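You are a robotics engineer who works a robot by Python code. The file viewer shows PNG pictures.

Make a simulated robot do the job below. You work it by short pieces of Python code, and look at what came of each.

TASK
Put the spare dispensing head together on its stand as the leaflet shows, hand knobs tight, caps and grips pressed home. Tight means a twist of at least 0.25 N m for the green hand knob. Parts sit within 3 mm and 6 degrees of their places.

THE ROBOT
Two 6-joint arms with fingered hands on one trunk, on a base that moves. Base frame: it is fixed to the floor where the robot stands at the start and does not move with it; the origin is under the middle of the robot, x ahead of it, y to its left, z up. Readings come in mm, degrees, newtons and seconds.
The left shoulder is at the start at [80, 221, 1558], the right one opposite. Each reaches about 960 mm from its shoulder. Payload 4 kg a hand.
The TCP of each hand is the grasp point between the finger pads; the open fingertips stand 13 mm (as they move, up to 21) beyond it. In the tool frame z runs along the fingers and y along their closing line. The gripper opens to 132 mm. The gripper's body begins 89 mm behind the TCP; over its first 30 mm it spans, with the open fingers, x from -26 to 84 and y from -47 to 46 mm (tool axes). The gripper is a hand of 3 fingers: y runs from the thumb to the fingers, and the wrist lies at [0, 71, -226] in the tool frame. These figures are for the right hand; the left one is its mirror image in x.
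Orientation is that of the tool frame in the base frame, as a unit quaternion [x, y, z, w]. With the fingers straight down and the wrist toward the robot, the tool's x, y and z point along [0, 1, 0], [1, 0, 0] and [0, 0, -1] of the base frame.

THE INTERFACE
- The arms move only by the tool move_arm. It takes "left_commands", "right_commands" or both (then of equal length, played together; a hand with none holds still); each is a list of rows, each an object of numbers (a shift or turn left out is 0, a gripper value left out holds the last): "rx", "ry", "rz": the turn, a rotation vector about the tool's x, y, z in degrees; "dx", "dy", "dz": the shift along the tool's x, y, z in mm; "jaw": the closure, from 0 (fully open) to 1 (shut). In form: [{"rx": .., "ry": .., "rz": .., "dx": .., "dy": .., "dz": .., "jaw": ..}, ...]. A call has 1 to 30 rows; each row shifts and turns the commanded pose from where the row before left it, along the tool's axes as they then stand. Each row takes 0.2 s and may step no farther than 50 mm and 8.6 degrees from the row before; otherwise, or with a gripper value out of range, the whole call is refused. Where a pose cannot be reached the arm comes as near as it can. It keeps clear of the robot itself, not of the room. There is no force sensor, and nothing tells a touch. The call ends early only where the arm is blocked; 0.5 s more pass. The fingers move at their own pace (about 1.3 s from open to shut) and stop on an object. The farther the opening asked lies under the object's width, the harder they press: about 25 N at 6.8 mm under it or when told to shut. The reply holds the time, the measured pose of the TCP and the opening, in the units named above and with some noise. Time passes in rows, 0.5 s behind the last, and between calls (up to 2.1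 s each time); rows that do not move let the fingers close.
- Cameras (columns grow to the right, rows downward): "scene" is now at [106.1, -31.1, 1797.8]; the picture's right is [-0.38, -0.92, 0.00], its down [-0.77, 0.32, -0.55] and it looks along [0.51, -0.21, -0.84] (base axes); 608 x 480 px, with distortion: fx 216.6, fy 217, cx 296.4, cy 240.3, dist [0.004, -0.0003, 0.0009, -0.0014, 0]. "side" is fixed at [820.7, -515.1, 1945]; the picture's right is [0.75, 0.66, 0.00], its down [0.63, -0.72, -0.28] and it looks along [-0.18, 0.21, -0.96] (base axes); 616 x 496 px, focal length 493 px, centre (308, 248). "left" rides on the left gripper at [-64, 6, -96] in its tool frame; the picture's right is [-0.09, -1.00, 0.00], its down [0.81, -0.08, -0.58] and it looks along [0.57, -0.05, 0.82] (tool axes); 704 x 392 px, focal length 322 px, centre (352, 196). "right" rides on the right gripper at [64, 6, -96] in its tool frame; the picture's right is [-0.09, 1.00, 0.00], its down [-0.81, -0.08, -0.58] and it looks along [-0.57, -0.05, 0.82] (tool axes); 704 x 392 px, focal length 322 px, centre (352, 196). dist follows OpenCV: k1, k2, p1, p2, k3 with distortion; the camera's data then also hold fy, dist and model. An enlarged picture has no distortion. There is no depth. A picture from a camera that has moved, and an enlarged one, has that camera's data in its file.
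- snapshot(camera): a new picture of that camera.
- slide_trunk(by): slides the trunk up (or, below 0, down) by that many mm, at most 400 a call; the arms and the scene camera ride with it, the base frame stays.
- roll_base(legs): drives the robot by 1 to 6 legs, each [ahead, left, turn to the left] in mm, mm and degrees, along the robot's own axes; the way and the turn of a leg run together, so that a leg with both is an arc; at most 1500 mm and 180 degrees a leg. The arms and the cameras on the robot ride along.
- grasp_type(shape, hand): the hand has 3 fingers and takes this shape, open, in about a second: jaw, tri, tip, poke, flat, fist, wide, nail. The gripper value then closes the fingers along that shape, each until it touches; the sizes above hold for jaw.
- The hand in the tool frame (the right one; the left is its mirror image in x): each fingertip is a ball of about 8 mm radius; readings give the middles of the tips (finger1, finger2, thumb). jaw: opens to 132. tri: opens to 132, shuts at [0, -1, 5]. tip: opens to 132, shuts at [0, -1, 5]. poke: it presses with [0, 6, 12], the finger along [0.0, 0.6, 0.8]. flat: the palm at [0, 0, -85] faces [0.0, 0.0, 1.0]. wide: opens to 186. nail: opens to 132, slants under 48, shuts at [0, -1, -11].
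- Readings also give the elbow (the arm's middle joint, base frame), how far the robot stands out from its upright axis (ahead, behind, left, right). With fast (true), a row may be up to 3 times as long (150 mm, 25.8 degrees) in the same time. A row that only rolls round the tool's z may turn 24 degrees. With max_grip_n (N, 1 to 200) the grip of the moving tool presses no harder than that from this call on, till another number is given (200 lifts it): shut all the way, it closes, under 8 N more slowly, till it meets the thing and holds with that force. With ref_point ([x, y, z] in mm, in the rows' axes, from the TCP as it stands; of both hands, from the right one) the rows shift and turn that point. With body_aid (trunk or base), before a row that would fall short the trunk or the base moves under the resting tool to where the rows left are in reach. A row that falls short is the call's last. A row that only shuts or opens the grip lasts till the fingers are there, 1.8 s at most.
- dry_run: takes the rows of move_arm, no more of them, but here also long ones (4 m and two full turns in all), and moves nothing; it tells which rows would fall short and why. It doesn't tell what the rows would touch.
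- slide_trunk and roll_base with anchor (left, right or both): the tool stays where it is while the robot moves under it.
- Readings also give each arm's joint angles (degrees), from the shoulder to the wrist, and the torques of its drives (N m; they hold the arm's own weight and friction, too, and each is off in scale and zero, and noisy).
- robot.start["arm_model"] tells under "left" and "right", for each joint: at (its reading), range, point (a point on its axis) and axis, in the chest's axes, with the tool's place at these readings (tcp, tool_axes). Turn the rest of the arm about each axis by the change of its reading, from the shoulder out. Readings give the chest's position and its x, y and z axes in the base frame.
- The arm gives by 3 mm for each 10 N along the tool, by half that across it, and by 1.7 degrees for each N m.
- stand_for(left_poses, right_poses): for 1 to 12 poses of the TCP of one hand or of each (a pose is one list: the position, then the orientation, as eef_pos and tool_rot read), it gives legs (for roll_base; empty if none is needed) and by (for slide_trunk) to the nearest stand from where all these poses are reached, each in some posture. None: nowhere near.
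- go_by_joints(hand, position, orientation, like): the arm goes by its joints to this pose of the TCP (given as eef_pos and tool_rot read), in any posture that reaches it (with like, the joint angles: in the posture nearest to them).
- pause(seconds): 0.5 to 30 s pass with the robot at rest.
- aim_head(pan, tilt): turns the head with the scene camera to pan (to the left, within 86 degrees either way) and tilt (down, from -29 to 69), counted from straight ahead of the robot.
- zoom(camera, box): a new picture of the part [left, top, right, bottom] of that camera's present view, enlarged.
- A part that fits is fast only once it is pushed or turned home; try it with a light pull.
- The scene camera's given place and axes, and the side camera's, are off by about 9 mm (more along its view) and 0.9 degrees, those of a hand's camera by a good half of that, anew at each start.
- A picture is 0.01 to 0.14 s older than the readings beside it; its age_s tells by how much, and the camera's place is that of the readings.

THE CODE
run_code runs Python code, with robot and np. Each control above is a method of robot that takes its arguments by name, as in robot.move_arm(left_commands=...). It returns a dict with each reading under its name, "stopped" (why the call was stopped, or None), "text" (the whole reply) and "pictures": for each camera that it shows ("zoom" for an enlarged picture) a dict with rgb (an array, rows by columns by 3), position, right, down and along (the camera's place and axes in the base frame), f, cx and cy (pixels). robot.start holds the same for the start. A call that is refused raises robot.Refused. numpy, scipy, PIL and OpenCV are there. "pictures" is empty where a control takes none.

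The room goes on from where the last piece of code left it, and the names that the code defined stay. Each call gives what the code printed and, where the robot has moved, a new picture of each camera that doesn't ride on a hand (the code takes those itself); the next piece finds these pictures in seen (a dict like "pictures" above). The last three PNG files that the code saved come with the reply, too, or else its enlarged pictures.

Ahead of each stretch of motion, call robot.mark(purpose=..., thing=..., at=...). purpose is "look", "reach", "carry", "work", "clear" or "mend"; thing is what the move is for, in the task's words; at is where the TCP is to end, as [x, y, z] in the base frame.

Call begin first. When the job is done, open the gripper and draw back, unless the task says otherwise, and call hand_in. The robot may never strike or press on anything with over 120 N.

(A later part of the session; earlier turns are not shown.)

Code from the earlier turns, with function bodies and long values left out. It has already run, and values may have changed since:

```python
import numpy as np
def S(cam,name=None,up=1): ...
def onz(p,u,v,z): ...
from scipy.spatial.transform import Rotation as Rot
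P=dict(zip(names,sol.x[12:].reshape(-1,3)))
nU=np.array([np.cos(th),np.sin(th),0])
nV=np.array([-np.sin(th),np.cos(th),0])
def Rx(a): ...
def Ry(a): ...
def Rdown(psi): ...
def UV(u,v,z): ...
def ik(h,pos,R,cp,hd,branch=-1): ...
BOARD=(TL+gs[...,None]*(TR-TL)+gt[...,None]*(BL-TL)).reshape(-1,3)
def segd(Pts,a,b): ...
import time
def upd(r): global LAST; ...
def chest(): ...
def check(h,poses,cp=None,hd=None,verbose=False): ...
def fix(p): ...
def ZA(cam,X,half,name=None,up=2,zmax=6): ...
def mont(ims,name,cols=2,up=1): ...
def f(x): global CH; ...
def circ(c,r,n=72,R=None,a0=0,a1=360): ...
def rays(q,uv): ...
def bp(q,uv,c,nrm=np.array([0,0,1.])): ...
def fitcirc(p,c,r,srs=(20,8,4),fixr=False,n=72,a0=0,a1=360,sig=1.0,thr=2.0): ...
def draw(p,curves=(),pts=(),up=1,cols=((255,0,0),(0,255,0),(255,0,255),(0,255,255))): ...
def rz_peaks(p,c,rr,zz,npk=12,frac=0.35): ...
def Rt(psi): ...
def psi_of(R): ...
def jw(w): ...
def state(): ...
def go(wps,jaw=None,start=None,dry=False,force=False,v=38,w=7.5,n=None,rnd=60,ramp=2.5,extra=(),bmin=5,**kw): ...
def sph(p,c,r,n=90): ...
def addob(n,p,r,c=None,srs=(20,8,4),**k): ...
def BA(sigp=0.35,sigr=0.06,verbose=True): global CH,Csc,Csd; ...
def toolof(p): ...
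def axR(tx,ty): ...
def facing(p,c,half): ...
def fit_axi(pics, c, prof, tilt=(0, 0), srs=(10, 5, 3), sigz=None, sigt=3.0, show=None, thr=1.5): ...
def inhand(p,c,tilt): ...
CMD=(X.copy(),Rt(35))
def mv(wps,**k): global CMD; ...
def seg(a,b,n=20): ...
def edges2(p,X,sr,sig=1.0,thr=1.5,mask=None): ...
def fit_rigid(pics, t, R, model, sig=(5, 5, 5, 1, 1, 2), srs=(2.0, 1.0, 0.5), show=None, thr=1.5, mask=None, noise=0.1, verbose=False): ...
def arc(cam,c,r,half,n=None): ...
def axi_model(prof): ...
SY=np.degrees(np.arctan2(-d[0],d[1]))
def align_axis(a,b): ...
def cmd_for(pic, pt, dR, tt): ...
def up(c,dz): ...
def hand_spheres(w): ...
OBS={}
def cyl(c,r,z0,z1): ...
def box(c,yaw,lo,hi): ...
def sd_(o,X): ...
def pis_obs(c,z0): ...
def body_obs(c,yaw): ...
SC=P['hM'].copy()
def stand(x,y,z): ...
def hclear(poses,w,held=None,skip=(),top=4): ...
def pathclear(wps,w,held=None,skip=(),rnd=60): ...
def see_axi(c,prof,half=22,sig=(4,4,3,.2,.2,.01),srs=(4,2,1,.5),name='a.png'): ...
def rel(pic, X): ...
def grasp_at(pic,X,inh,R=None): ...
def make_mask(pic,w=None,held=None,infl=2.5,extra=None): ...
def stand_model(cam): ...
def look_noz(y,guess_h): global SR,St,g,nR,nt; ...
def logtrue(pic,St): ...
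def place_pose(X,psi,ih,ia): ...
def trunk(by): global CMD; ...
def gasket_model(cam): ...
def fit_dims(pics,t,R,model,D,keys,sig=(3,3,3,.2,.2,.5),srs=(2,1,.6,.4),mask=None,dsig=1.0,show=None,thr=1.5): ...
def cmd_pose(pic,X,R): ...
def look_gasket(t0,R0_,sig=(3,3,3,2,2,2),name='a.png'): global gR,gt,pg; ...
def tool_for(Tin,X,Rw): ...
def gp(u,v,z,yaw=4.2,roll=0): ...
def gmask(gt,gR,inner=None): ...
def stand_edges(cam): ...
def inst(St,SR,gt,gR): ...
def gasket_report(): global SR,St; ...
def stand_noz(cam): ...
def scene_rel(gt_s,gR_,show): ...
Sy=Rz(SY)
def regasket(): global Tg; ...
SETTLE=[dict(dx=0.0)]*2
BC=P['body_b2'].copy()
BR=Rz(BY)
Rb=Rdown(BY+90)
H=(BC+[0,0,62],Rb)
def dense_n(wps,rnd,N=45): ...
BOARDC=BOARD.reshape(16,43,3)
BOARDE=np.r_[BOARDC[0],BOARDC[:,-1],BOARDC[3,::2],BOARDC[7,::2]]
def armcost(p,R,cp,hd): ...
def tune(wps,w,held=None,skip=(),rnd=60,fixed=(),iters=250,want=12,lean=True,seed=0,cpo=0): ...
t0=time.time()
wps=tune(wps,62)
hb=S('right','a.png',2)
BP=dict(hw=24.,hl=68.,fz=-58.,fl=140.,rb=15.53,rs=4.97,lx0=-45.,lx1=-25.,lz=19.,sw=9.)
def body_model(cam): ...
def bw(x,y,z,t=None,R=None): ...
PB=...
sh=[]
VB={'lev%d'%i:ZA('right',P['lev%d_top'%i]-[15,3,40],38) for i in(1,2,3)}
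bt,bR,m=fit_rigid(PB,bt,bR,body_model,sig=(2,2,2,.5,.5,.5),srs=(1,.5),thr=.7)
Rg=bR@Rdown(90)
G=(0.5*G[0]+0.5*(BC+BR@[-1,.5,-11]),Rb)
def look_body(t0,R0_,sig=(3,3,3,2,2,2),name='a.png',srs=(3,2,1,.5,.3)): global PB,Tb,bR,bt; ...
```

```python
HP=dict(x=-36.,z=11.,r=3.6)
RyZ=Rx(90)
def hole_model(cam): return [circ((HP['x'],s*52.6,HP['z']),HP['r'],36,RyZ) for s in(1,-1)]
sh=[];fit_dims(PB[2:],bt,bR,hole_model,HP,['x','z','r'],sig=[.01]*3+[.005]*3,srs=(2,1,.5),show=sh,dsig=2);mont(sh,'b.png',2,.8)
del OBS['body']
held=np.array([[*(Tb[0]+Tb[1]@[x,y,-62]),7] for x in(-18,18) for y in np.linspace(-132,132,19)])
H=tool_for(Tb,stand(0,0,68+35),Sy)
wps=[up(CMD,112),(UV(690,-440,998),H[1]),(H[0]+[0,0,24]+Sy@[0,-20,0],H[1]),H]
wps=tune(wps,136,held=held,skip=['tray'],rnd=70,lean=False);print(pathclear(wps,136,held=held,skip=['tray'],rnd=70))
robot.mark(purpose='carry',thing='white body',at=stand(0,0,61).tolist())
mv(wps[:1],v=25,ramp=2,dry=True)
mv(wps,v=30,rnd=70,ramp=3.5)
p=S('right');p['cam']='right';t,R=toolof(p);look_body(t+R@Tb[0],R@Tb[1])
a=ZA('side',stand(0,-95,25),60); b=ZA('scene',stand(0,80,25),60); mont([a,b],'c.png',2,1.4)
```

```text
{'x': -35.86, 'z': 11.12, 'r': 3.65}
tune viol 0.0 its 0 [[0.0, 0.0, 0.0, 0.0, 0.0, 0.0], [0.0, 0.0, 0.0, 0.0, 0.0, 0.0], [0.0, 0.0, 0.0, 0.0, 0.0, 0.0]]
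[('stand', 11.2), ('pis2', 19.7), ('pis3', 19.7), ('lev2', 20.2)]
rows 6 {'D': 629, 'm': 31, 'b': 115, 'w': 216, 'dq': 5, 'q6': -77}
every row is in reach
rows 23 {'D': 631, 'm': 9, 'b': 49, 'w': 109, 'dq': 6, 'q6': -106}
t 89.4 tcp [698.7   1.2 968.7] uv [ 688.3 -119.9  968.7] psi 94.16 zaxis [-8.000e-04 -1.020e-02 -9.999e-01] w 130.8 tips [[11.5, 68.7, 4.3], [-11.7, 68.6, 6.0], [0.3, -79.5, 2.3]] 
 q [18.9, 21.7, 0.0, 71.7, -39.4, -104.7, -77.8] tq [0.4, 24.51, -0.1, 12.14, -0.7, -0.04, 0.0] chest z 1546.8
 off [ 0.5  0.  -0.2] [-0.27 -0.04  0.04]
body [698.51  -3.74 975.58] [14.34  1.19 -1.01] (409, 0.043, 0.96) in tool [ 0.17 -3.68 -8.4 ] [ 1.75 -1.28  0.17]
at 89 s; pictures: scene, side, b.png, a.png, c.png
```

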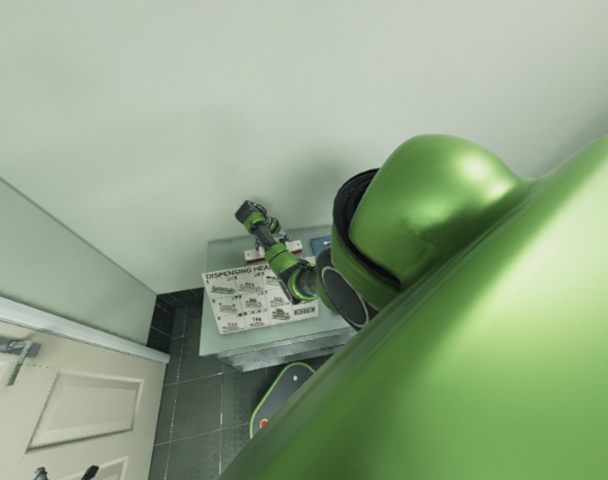

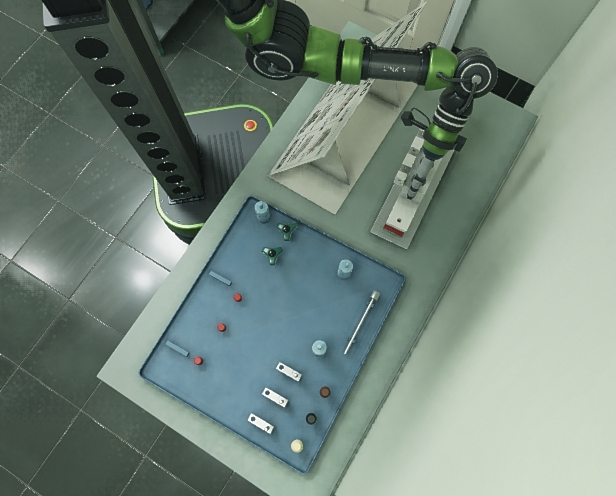

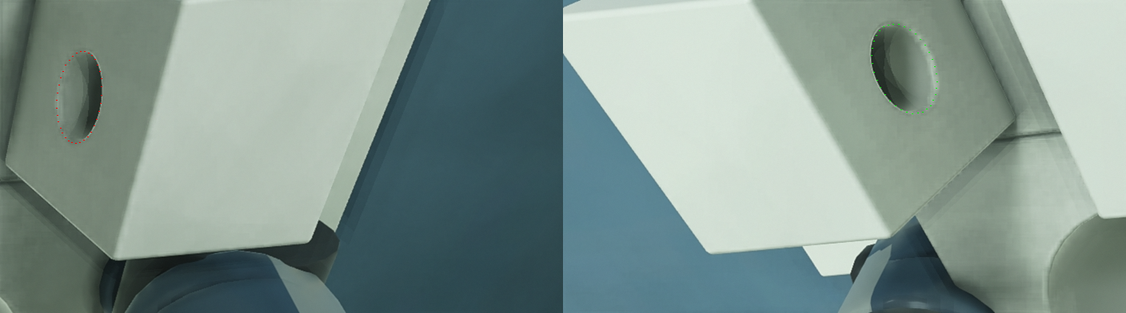

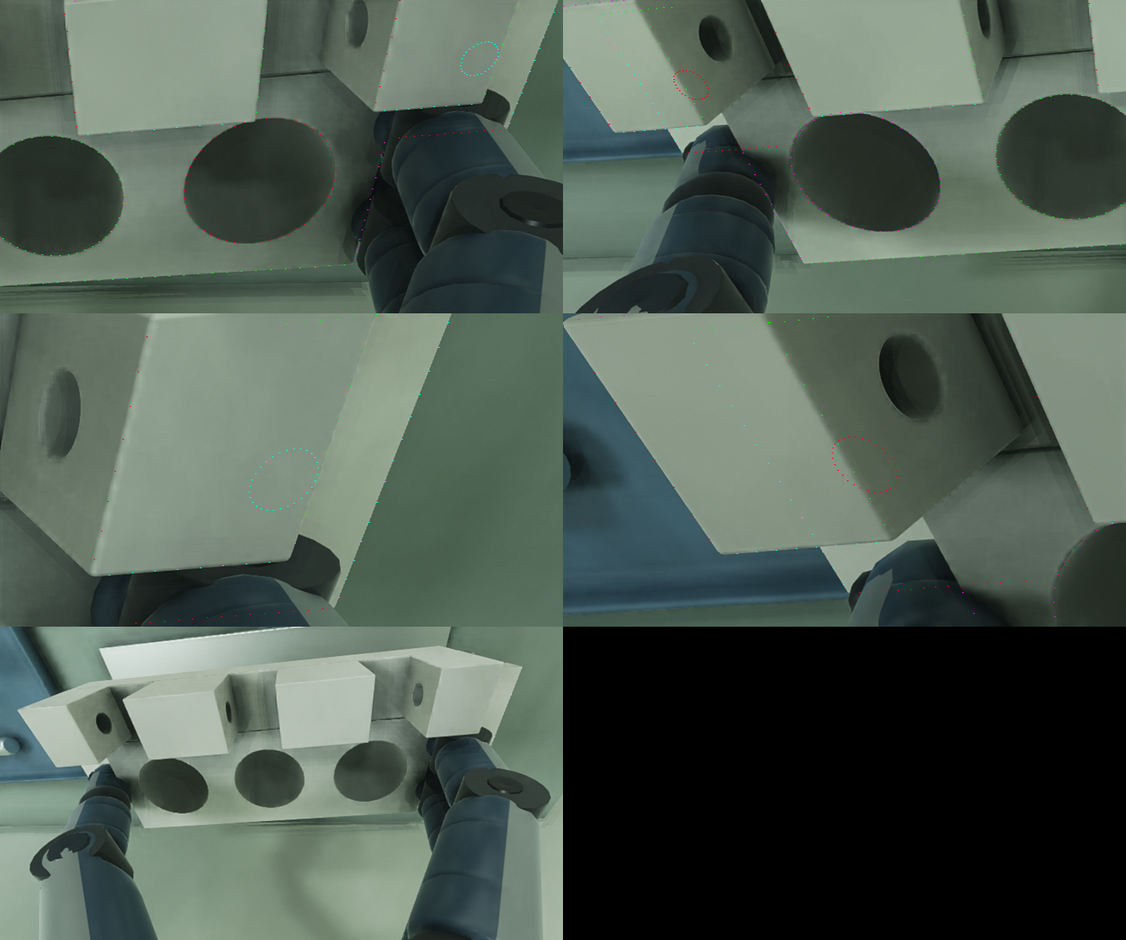

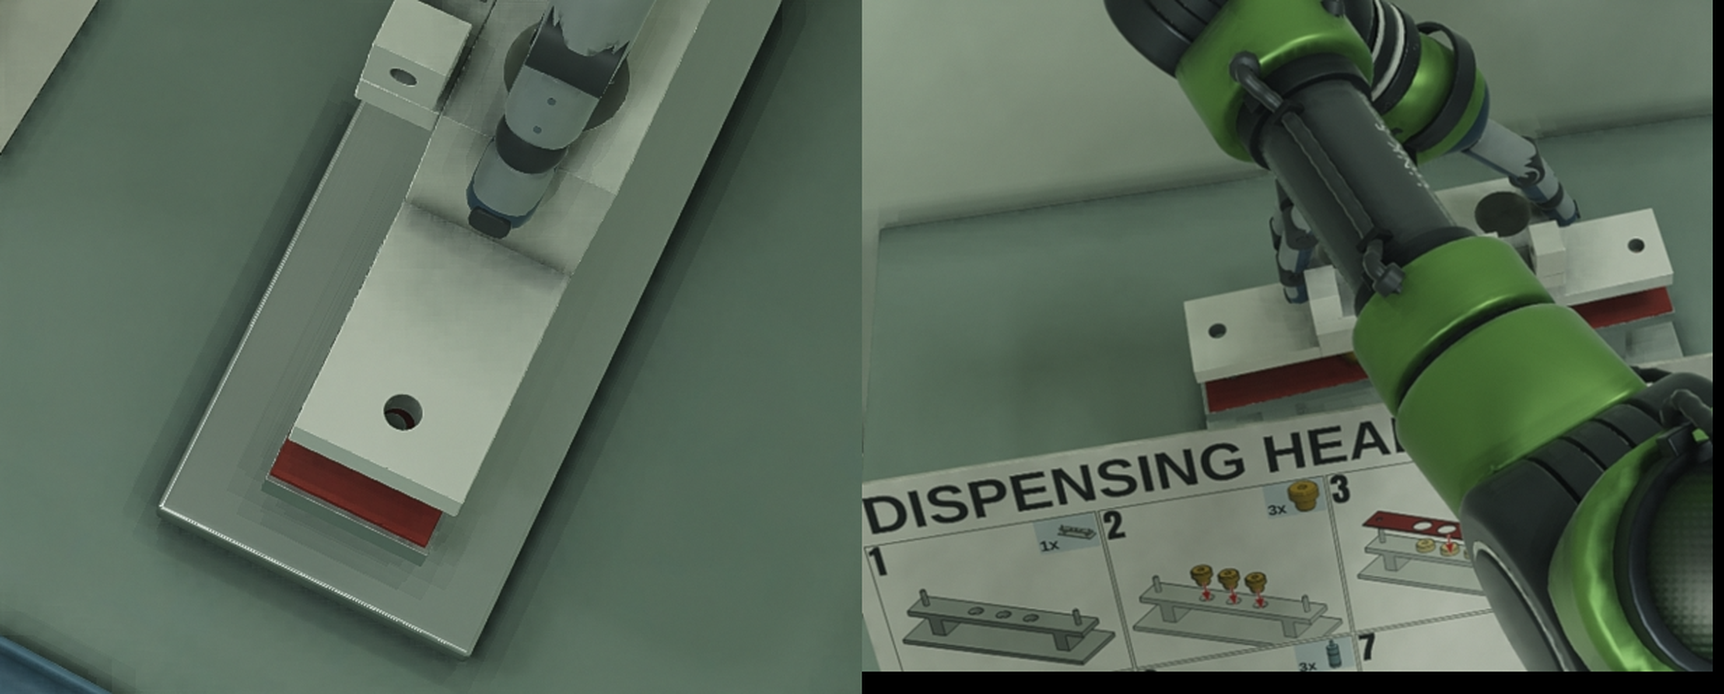

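```python
def flange_model(cam):
    C=[circ((0,y,-58),4.97,24) for y in(122,-122)]
    for s in(1,-1):
        C+=[seg((-22,s*137.9,-58),(22,s*137.9,-58),14),seg((24,s*95,-58),(24,s*136,-58),14),seg((-24,s*95,-58),(-24,s*136,-58),14)]
        if cam[1]*s>140: C+=[seg((-22,s*137.9,-68),(22,s*137.9,-68),14)]
        if cam[0]<-30: C+=[seg((-24,s*95,-68),(-24,s*136,-68),14)]
    return C
def gask_edges(cam): return [seg((-23,85,1),(-23,136,1),20),seg((-23,-136,1),(-23,-85,1),20),seg((-23,138,2),(-10,138,2),8),seg((-23,-138,2),(-12,-138,2),8),seg((-24,85,-10),(-24,138,-10),12),seg((-24,140,-1),(-24,140,-9),5)]
def body_rel(bt,bR):
    a=ZA('side',stand(0,-95,25),60); b=ZA('scene',stand(0,20,25),60); sh=[]
    tb,Rb_,m=fit_rigid([b],bt,bR,flange_model,sig=(10,10,.02,.02,.02,.5),srs=(10,6,3,1.5),show=sh,noise=.3,thr=3)
    ts,Rs_,m1=fit_rigid([b],SC+tb-bt,Sy,gask_edges,sig=(4,4,.02,.02,.02,.2),srs=(4,2.5,1.5),show=sh,noise=.3,thr=1)
    print('scene',m,m1)
    for y in(122,-122): print('   bottom of hole',y,(Rs_.T@(tb+Rb_@[0,y,-68]-ts)-[0,y,0]).round(2))
    ta,Ra,m=fit_rigid([a],bt,bR,flange_model,sig=(4,4,.02,.02,.02,.3),srs=(4,2,1),show=sh,noise=.2,mask=lambda q,X:(X-SC)@nV<0)
    print('side',m)
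    for y in(122,-122): print('   bottom of hole',y,(Sy.T@(ta+Ra@[0,y,-68]-SC)-[0,y,0]).round(2))
    print('hand')
    for y in(122,-122): print('   bottom of hole',y,(Sy.T@(bt+bR@[0,y,-68]-SC)-[0,y,0]).round(2))
    mont([sh[0][150:400,180:],sh[1][150:400,180:]],'a.png',1,2.5); mont(sh[2:],'b.png',1,1.3)
body_rel(bt,bR)
```

```text
scene (155, 0.171, 0.54) (63, 0.142, 0.65)
   bottom of hole 122 [2.06e+00 1.00e-02 3.43e+01]
   bottom of hole -122 [ 2.72  0.06 29.23]
side (80, 0.077, 0.82)
   bottom of hole 122 [ 0.22  1.3  34.3 ]
   bottom of hole -122 [ 0.82  1.35 29.24]
hand
   bottom of hole 122 [ 0.24 -1.6  34.3 ]
   bottom of hole -122 [ 0.87 -1.54 29.24]
at 89 s; pictures: a.png, b.png
```

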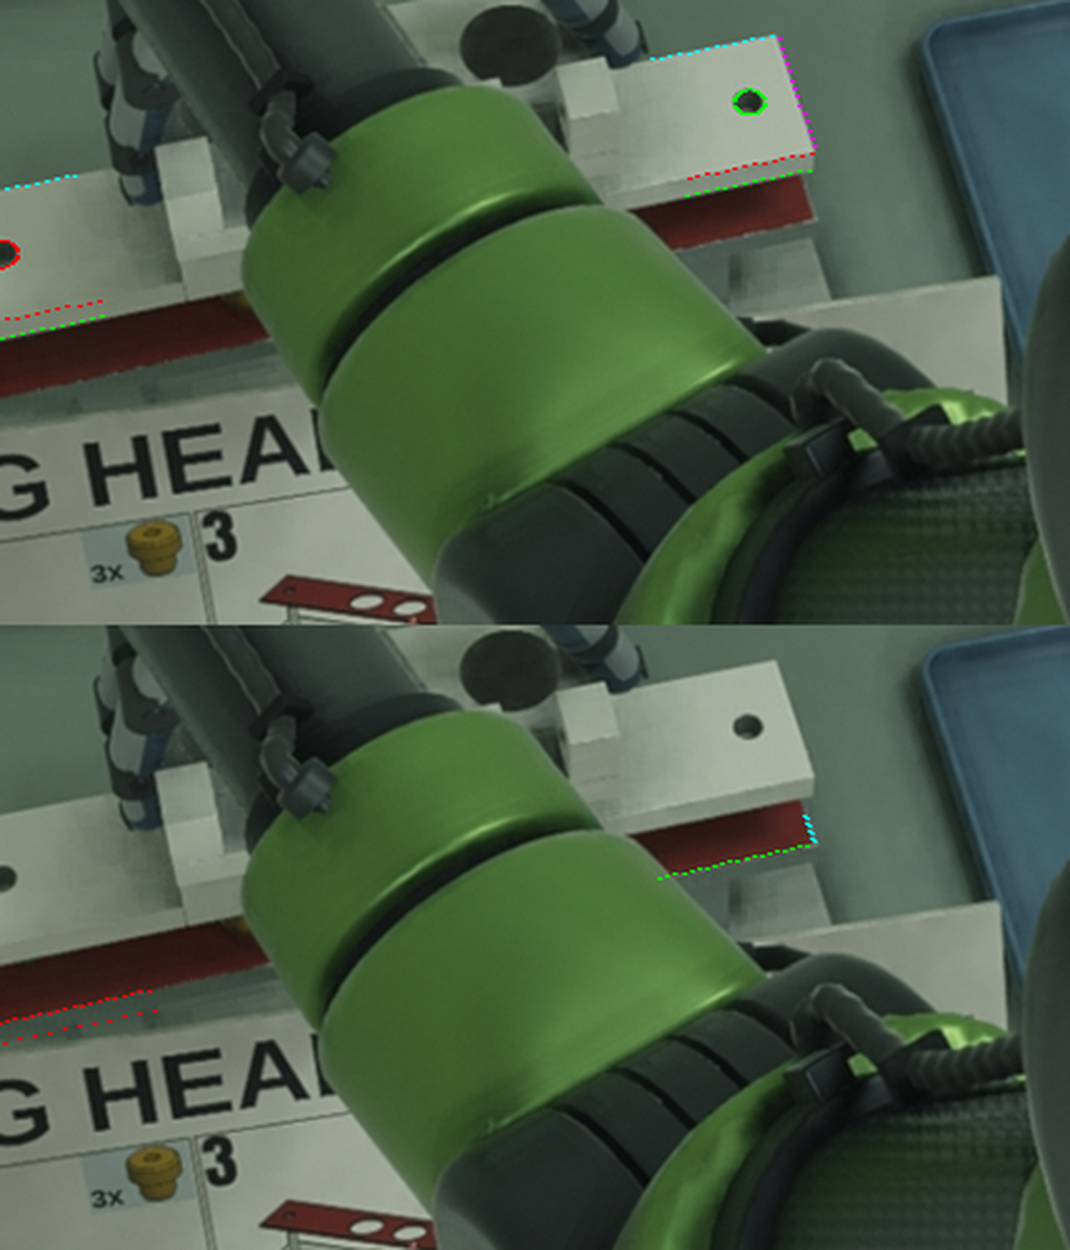

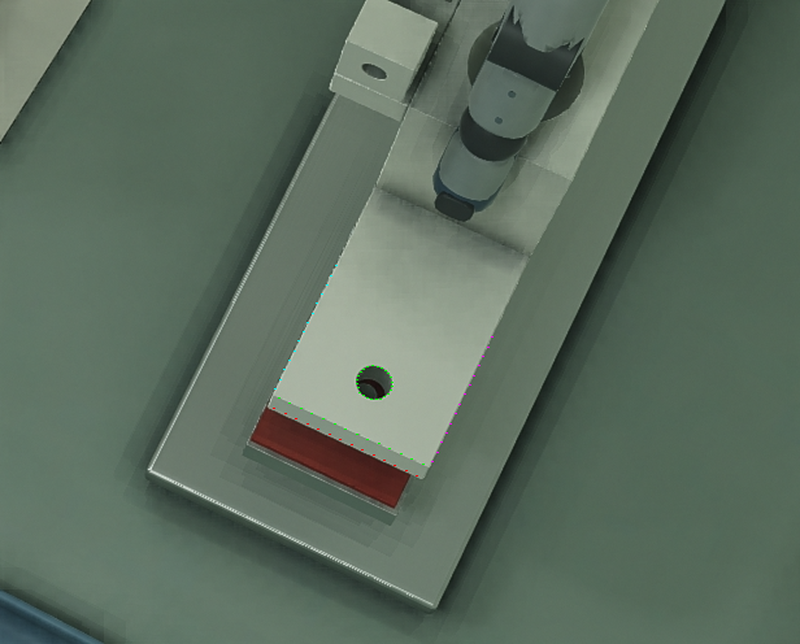

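```python
dR=Sy@bR.T; ph=bt+bR@[0,-122,-68]
A=cmd_for(PB[0],ph,dR,ph+Sy@[-0.6,-0.2,0.0])
mv([A],n=3,ramp=1,extra=SETTLE[:1])
def rebody():
    p=S('right');p['cam']='right';t,R=toolof(p);look_body(t+R@Tb[0],R@Tb[1],name='c.png',srs=(2,1,.5,.3)); body_rel(bt,bR)
rebody()
```

```text
rows 4 {'D': 636, 'm': 10, 'b': 46, 'w': 106, 'dq': 1, 'q6': -105}
t 90.8 tcp [698.2   2.7 965. ] uv [ 688.1 -118.3  965. ] psi 94.17 zaxis [-0.0102 -0.0315 -0.9995] w 130.7 tips [[11.5, 68.7, 4.3], [-11.7, 68.6, 6.0], [-0.2, -79.5, 1.2]] 
 q [18.4, 22.6, 0.0, 69.4, -40.2, -104.9, -77.3] tq [-0.28, 25.18, -0.16, 11.73, -0.76, -0.13, 0.01] chest z 1546.8
 off [-0.5  0.3 -1.3] [-0.09 -0.19  0.17]
body [698.64  -1.72 973.64] [14.22 -0.12 -0.28] (406, 0.046, 0.96) in tool [ 0.17 -3.94 -8.35] [ 1.69 -1.36  0.18]
scene (152, 0.328, 0.36) (63, 0.106, 0.67)
   bottom of hole 122 [ 0.04 -0.23 29.57]
   bottom of hole -122 [ 0.6  -0.23 30.05]
side (80, 0.092, 0.82)
   bottom of hole 122 [-0.35  0.39 29.55]
   bottom of hole -122 [-0.18  0.39 30.06]
hand
   bottom of hole 122 [ 0.25 -1.2  29.56]
   bottom of hole -122 [ 0.38 -1.2  30.06]
at 91 s; pictures: scene, side, c.png, a.png, b.png
```

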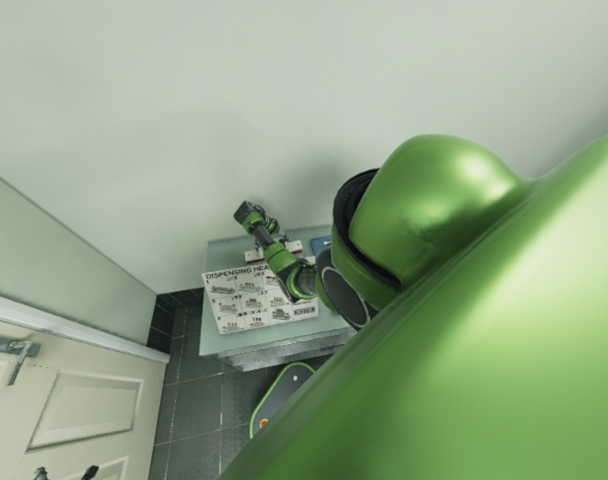

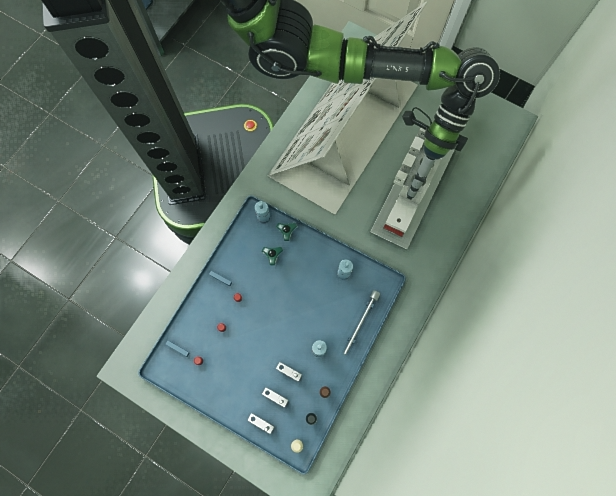

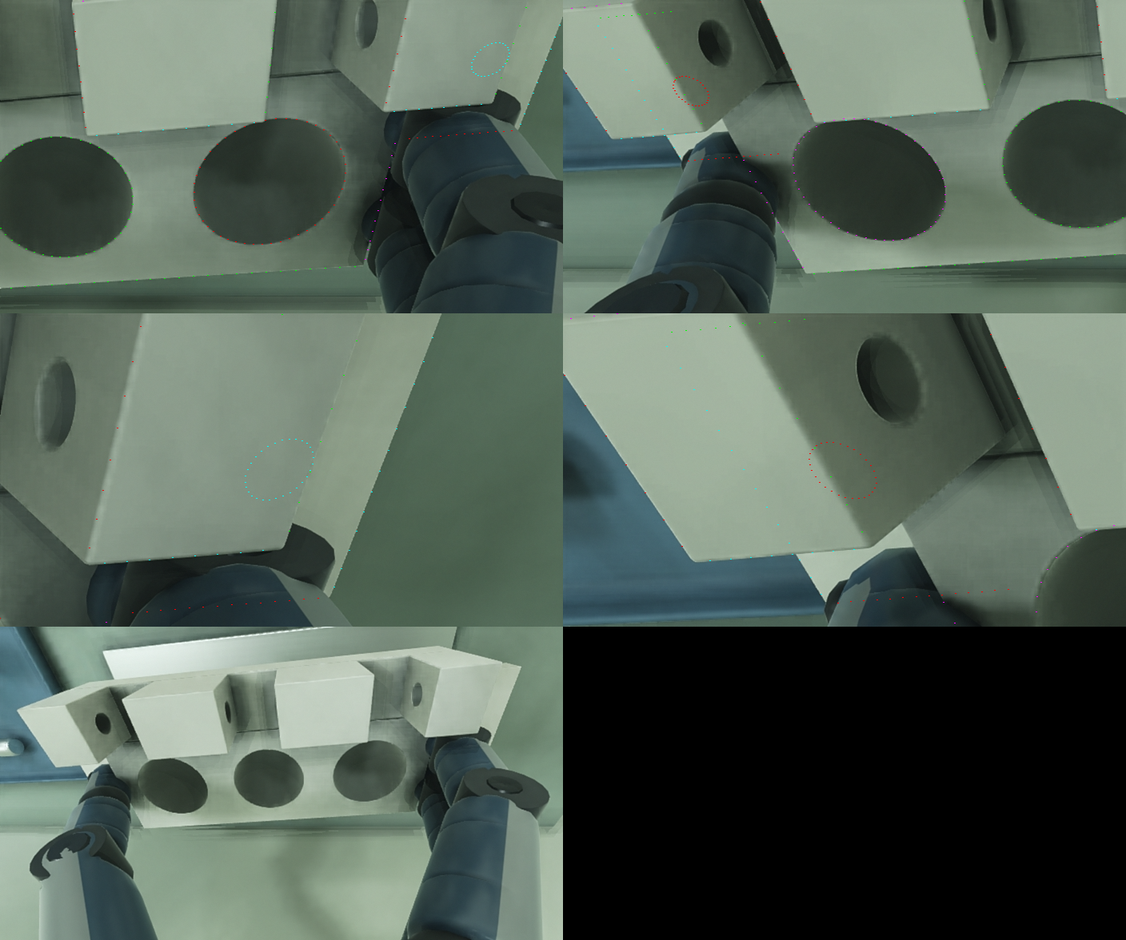

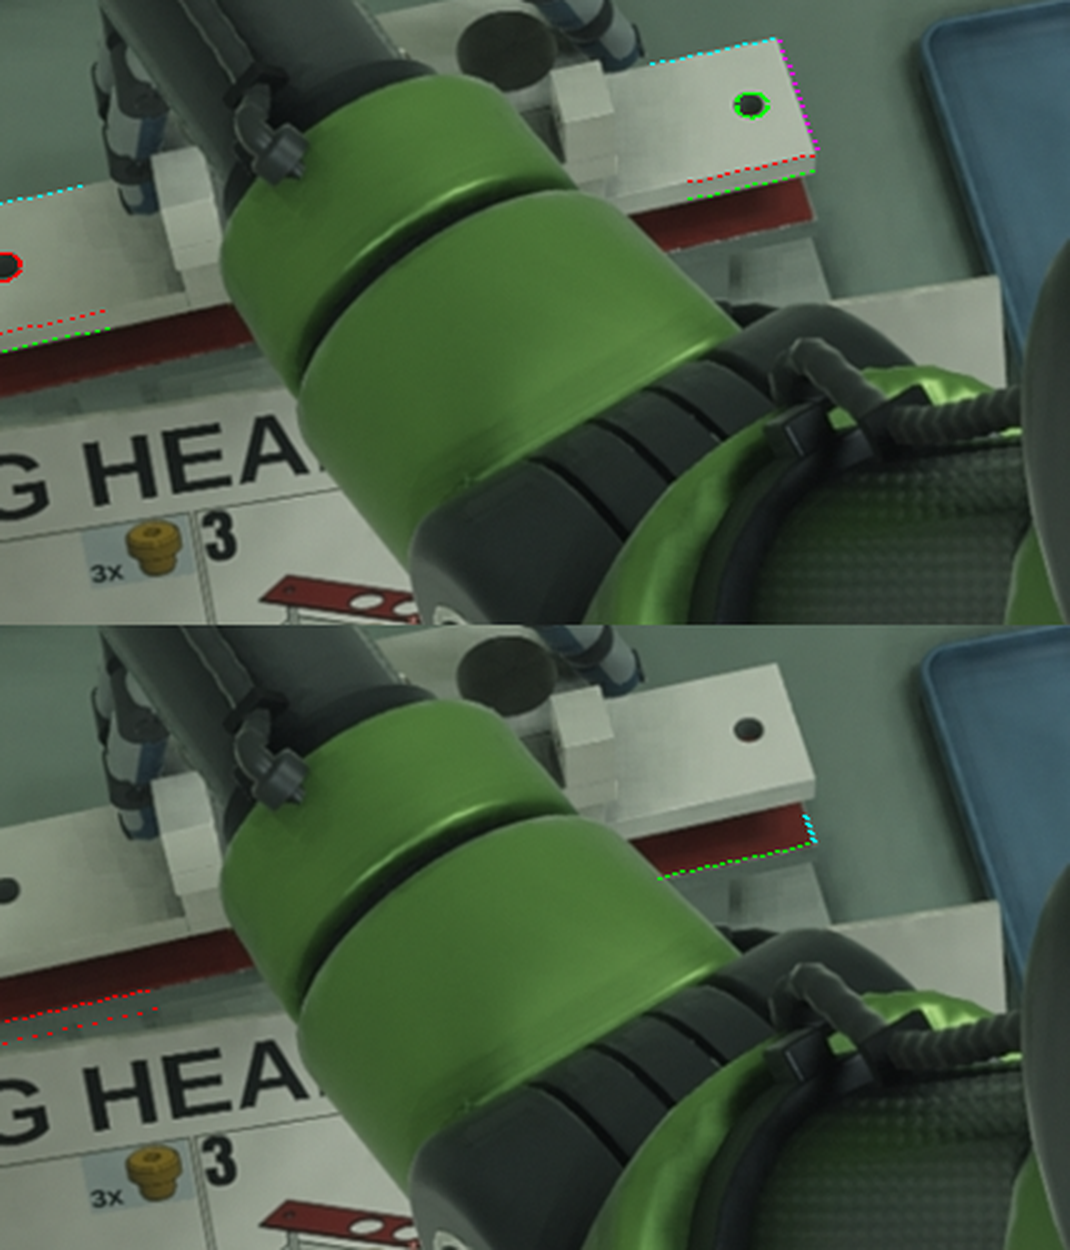

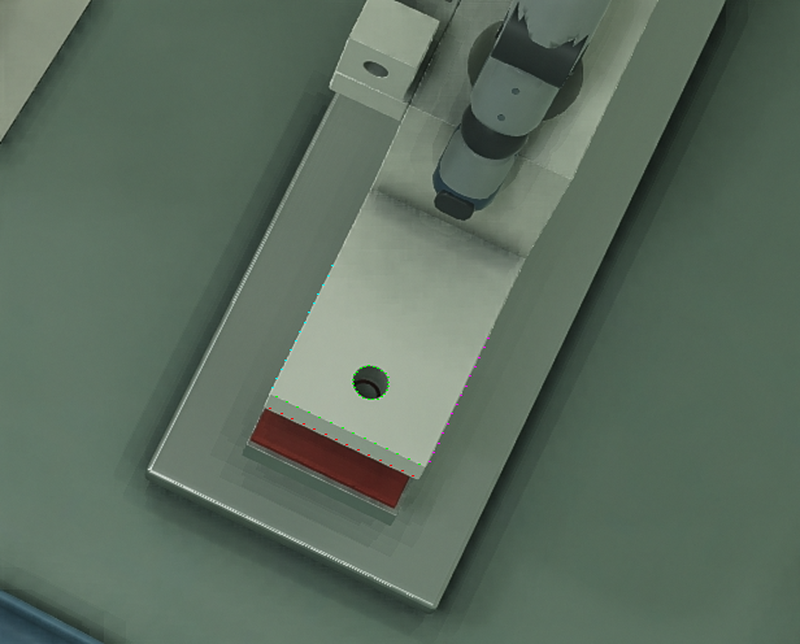

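```python
mv([up(CMD,-13)],v=3.5,ramp=1.5)
p=S('right');p['cam']='right';t,R=toolof(p);look_body(t+R@Tb[0],R@Tb[1],name='c.png',srs=(2,1,.5,.3))
a=ZA('side',stand(0,-95,25),60); b=ZA('scene',stand(0,20,25),60); mont([a,b],'c.png',2,1.2)
```

```text
rows 5 {'D': 643, 'm': 10, 'b': 43, 'w': 106, 'dq': 1, 'q6': -105}
t 92.1 tcp [697.1   3.  952. ] uv [ 687.1 -117.9  952. ] psi 94.17 zaxis [-0.0102 -0.0315 -0.9995] w 130.7 tips [[12.3, 67.9, 5.1], [-11.8, 68.5, 5.4], [-0.7, -80.6, 0.9]] 
 q [18.3, 22.9, 0.0, 66.9, -39.9, -103.2, -75.8] tq [0.21, 24.31, -0.05, 11.88, -0.75, -0.1, -0.01] chest z 1546.8
 off [-1.6  0.6 -1.3] [-0.09 -0.19  0.17]
body [699.14  -1.59 960.93] [14.12 -0.33 -0.04] (400, 0.05, 0.97) in tool [ 0.17 -4.51 -8.24] [ 1.5  -1.14  0.15]
at 92 s; pictures: scene, side, c.png
```

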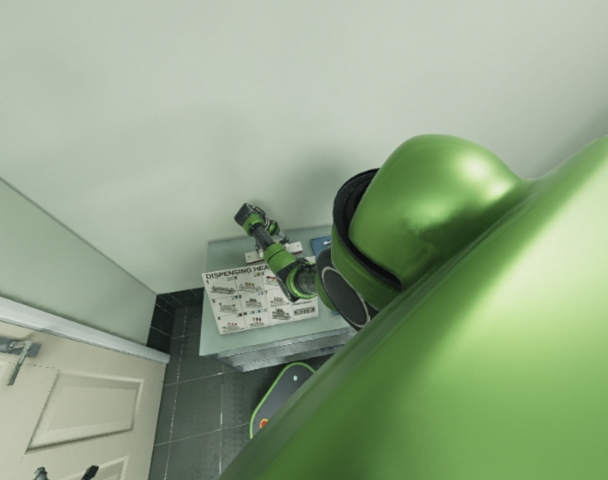

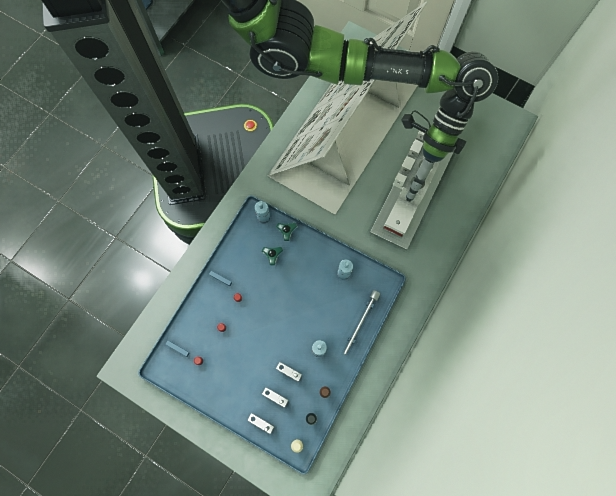

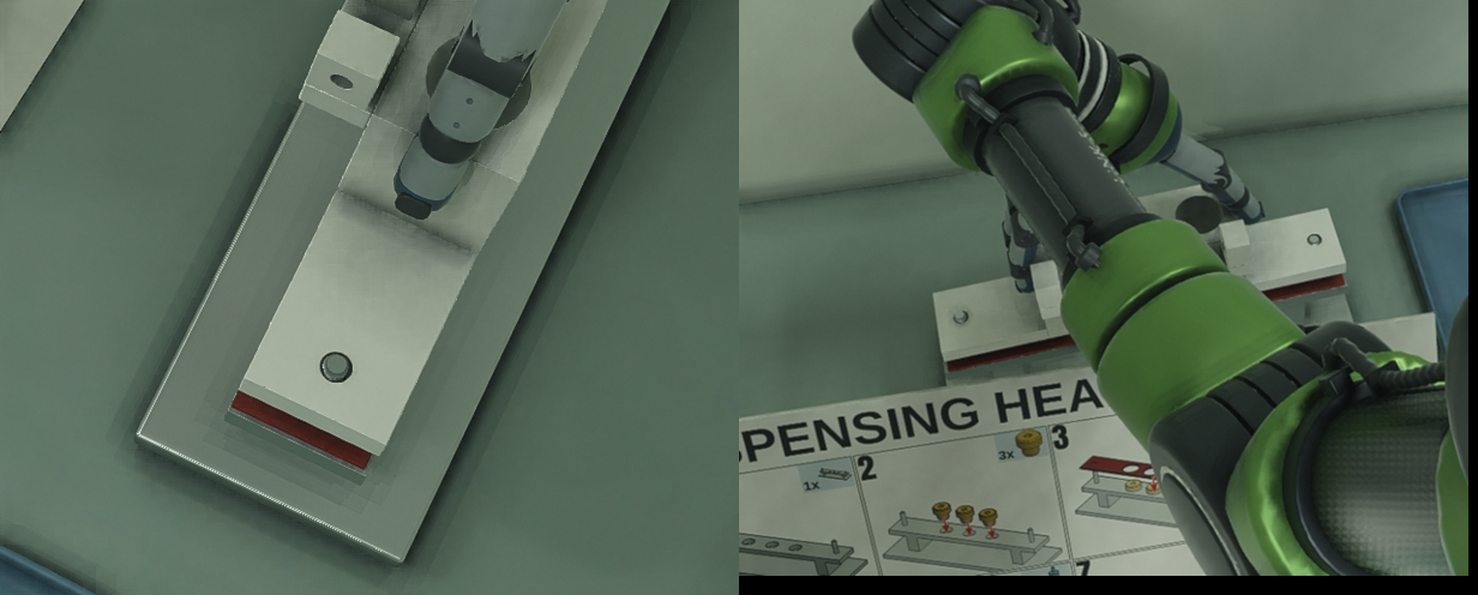

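```python
mv([up(CMD,-16.5)],v=3.5,ramp=1.5)
p=S('right');p['cam']='right';t,R=toolof(p);look_body(t+R@Tb[0],R@Tb[1],name='c.png',srs=(2,1,.5,.3))
a=ZA('side',stand(0,-95,25),60); b=ZA('scene',stand(0,20,25),60); mont([a,b],'c.png',2,1.2)
```

```text
rows 6 {'D': 653, 'm': 12, 'b': 38, 'w': 106, 'dq': 1, 'q6': -103}
t 93.8 tcp [700.2   1.9 941.8] uv [ 689.9 -119.5  941.8] psi 94.17 zaxis [-0.     -0.0484 -0.9988] w 129.5 tips [[12.5, 66.9, 6.4], [-12.4, 66.8, 6.7], [0.2, -77.0, 3.4]] 
 q [18.0, 23.8, 0.0, 63.4, -40.4, -101.5, -73.9] tq [-0.83, 16.83, -0.13, 6.43, 0.51, 0.25, -0.05] chest z 1549.3
 off [ 1.5 -0.5  5. ] [-1.06 -0.77  0.19]
body [698.99  -3.06 947.35] [14.06 -0.46 -0.14] (308, 0.06, 0.92) in tool [ 1.07 -4.92 -5.52] [ 2.34 -1.    0.03]
at 94 s; pictures: scene, side, c.png
```

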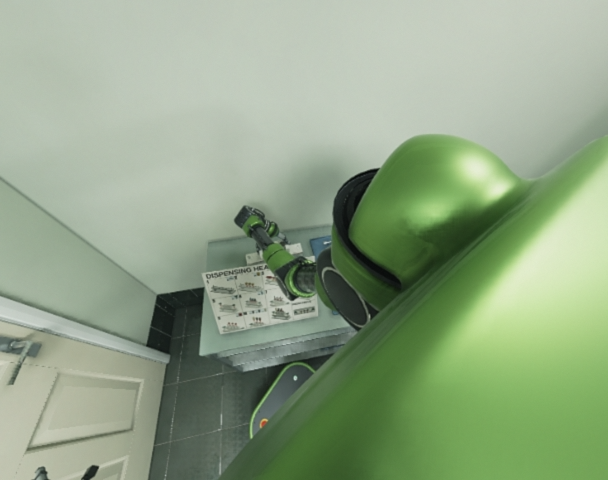

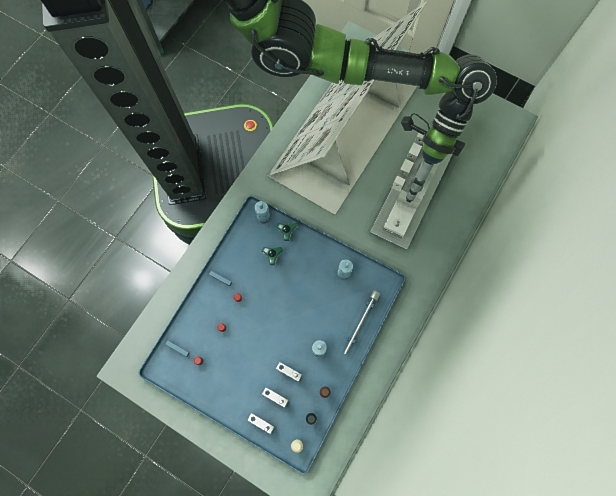

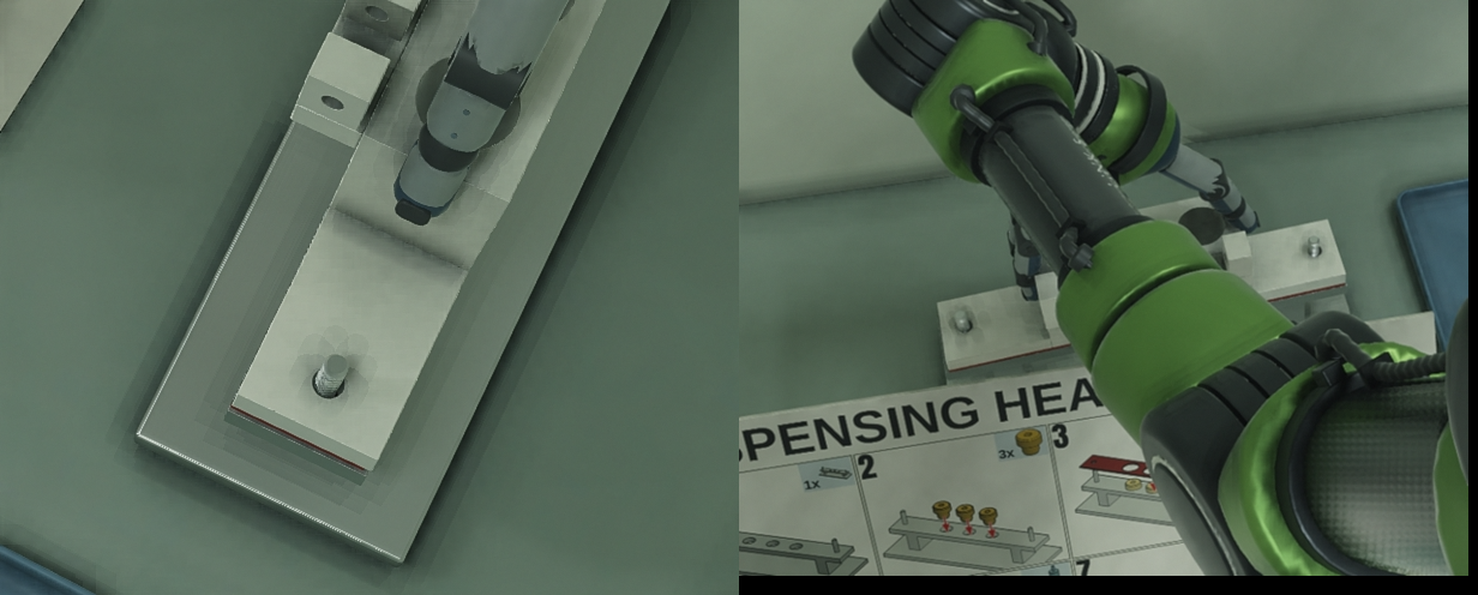

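```python
robot.mark(purpose='clear',thing='white body',at=(CMD[0]+[0,0,36]).tolist())
upd(robot.move_arm(right_commands=[dict(jaw=0.14)]))
trunk(36)
p=S('right');p['cam']='right';look_body(stand(0,0,71),Sy,name='c.png')
BS=stand(0,0,71.3); OBS['body']=[box(BS,SY,(-24,-68,-69),(24,68,0)),box(BS,SY,(-24,-138,-69),(24,138,-58)),box(BS,SY,(-46,-68,-8),(-24,68,22))]
for k in('noz1','noz2','noz3','gasket'): OBS.pop(k,None)
ks=ZA('side',(P['knob1']+P['knob2'])/2,60); mont([ks],'a.png',1,2)
```

```text
t 96.1 tcp [699.3   4.5 972.9] uv [ 689.5 -116.8  972.9] psi 94.29 zaxis [-0.0097 -0.0355 -0.9993] w 159.4 tips [[11.4, 88.3, -2.6], [-12.4, 87.6, -4.2], [0.3, -88.9, -5.0]] 
 q [18.4, 23.5, 0.0, 63.7, -39.5, -101.2, -74.2] tq [0.28, 20.33, -0.13, 9.63, -0.48, -0.12, -0.06] chest z 1580.9
 off [0.6 2.1 0.1]
body [699.28  -2.53 947.64] [ 1.415e+01  1.000e-02 -8.000e-02] (515, 0.044, 0.97) in tool [-0.51 -3.96 24.06] [ 1.92 -1.27  0.16]
at 96 s; pictures: scene, side, c.png, a.png
```

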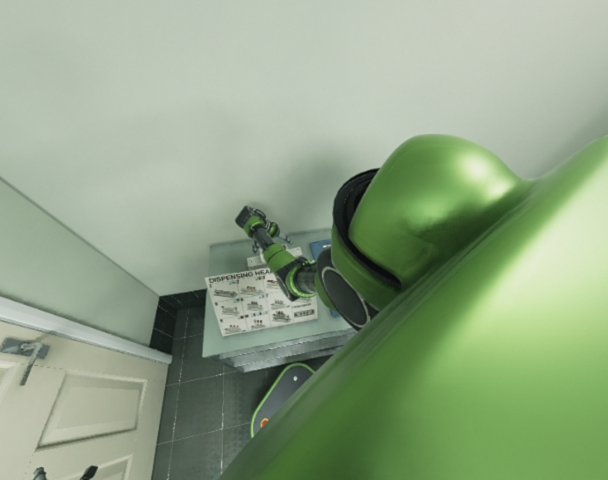

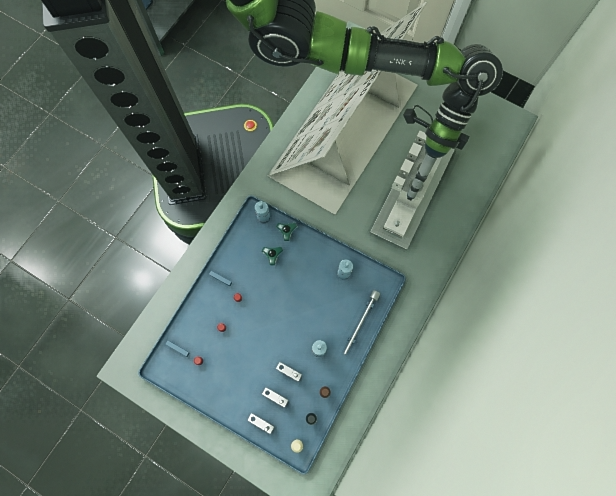

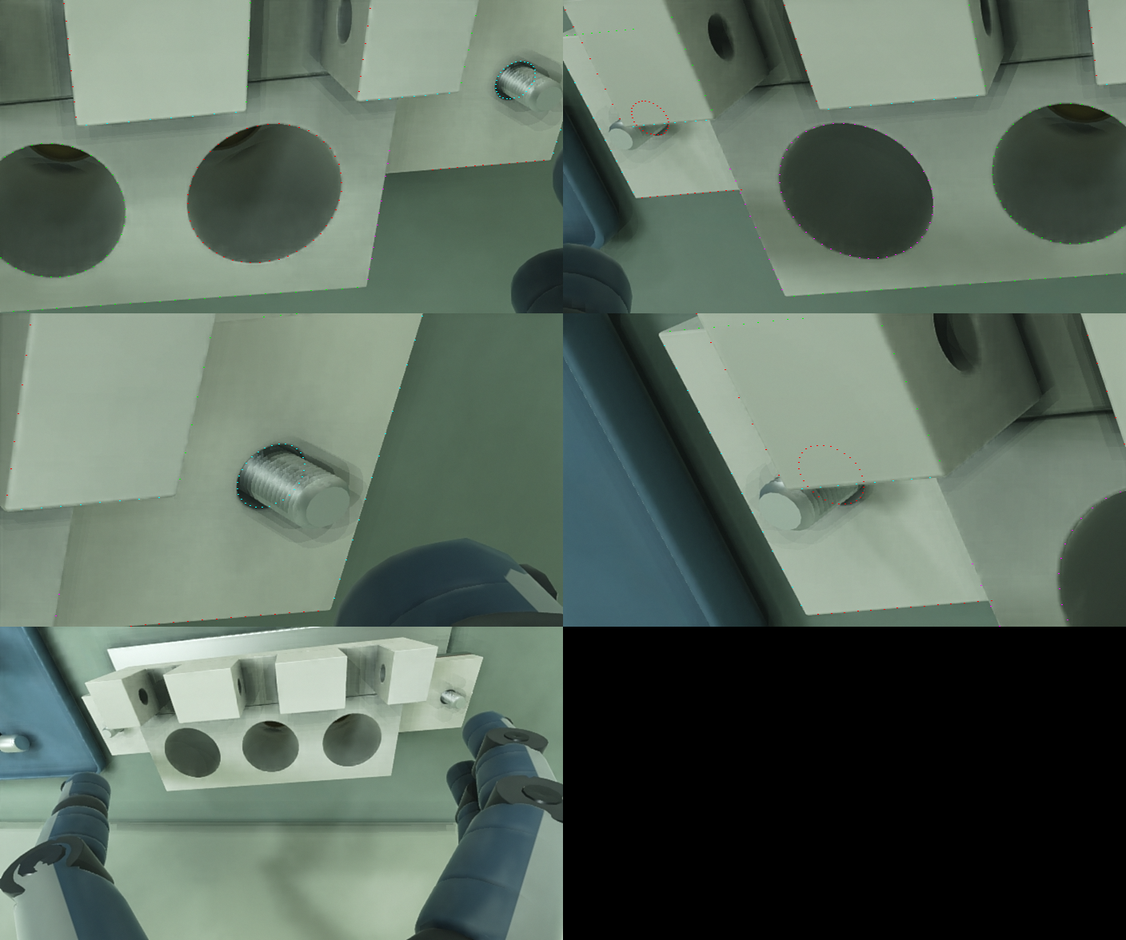

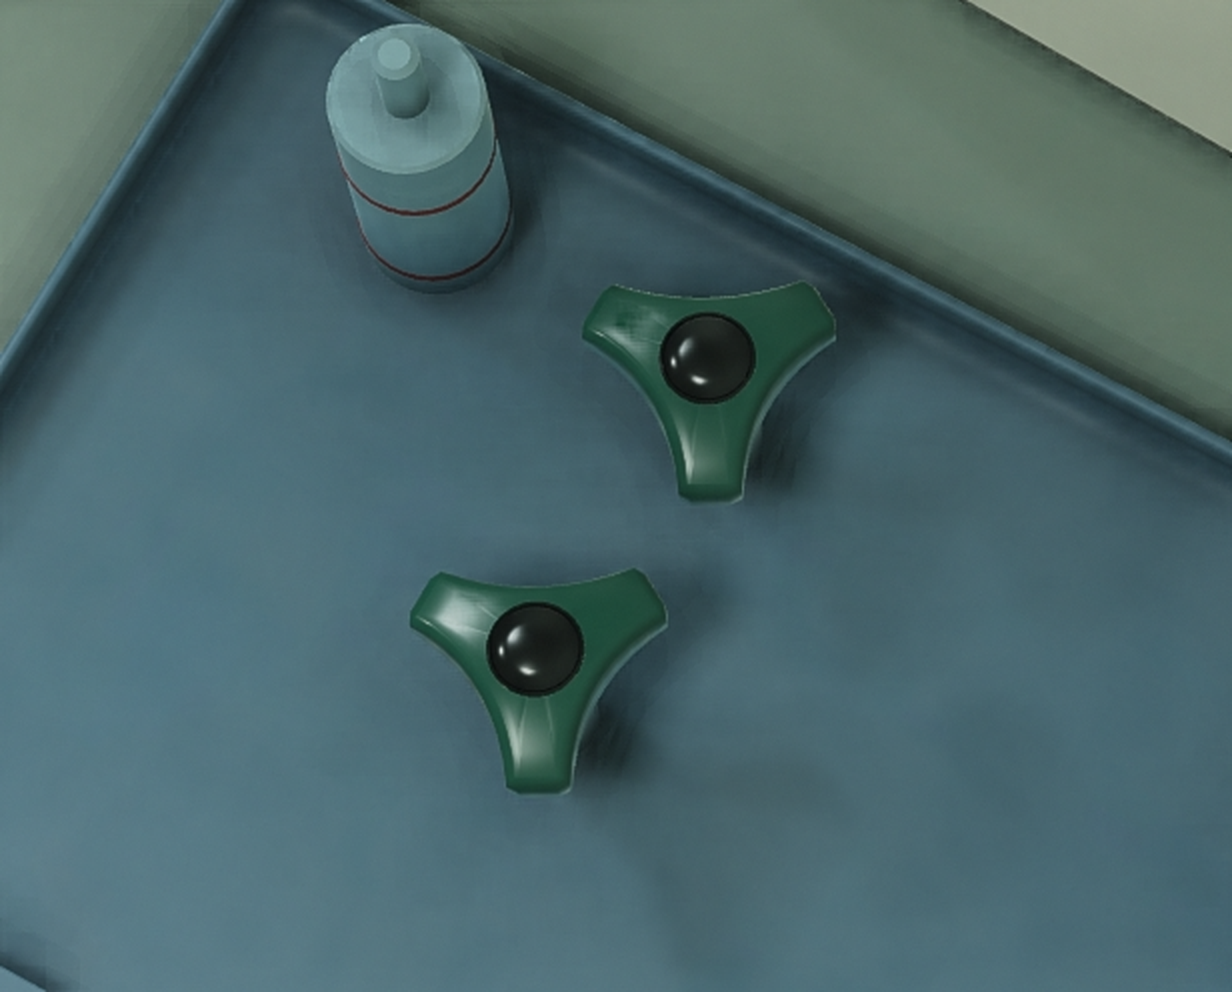

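```python
q=fix(ks)
for n,c,tipsuv in [('knob2',(535,649),[(422,594),(654,594),(539,794)]),('knob1',(708,358),[(595,308),(823,308),(711,502)])]:
    c0=onz(q,c[0]/2,c[1]/2,875.5); print(n,c0.round(1))
    for uv in tipsuv:
        d=onz(q,uv[0]/2,uv[1]/2,869)-c0; print('   ',np.hypot(d[0],d[1]).round(1),np.degrees(np.arctan2(d[1],d[0])).round(1))
    P[n]=np.array([*c0[:2],877.])
print(np.linalg.norm(onz(q,506/2,786/2,869)-onz(q,573/2,786/2,869)))
upd(robot.grasp_type(shape='jaw',hand='right'))
K2=np.array([*P['knob2'][:2],873.]); Rk=Rt(2.6)
Gk=(K2-Rk@[0,5.4,0],Rk); H=up(Gk,32)
print(check('right',[Gk,H]),hclear([Gk],60,skip=['knob2']))
wps=[up(CMD,22),(UV(660,-330,985),Rt(75)),(UV(520,-440,945),Rt(35)),H]
wps=tune(wps,100);print(pathclear(wps,100))
robot.mark(purpose='reach',thing='green hand knob',at=Gk[0].tolist())
mv(wps,v=40,jaw=lambda i,n:jw(62) if i>=6 else None)
kp=ZA('right',K2-[0,0,12],42);mont([kp],'a.png',1,2)
```

```text
knob2 [ 560.3 -349.8  875.5]
    25.2 -168.4
    24.9 71.3
    26.1 -46.9
knob1 [ 546.5 -286.3  875.5]
    25.0 -167.7
    24.6 70.8
    26.4 -47.4
12.441647200698053
{'D': 628, 'm': -2, 'b': 79, 'w': 237, 'dq': 7, 'q6': -117} [('knob1', 26.3), ('tray', 32.0), ('pis1', 52.2), ('bar', 84.1)]
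tune viol 46.4 its 249 [[5.0, -19.0, -0.0, -0.0, 0.0, -7.0], [-17.0, 8.0, 17.0, -0.0, -0.0, 1.0], [2.0, -56.0, -81.0, 1.0, -26.0, -6.0]]
[('body', 4.8), ('knob2', 12.6), ('tray', 17.6), ('pis2', 20.9)]
rows 19 {'D': 651, 'm': -2, 'b': 33, 'w': 96, 'dq': 9, 'q6': -117}
Traceback (most recent call last):
  File "code75", line 16, in <module>
    mv(wps,v=40,jaw=lambda i,n:jw(62) if i>=6 else None)
    ~~^^^^^^^^^^^^^^^^^^^^^^^^^^^^^^^^^^^^^^^^^^^^^^^^^^
  File "code30", line 10, in mv
    r=go(wps,start=CMD,**k)
  File "code24", line 18, in go
    if not t.startswith('every row') and not force: raise RuntimeError(t)
                                                    ^^^^^^^^^^^^^^^^^^^^^
RuntimeError: right hand would fall short: row 19 (row 19: joint 5 at its end (1 is at the shoulder); short by 4.0 mm and 2.0 degrees; no clear posture reaches the last pose from here; it does with the base 100.0 mm ahead and 0.0 to the left; it does with the tool turned by [13.0, -8.0, 0.0] degrees about the base axes; with body_aid the robot looks for a place from which the rows are in reach)
right fingertips at the last pose, as now bent (base frame): [[625.0, -322.0, 901.0], [630.0, -346.0, 901.0], [480.0, -367.0, 901.0]]
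at 97 s; pictures: scene, side
```

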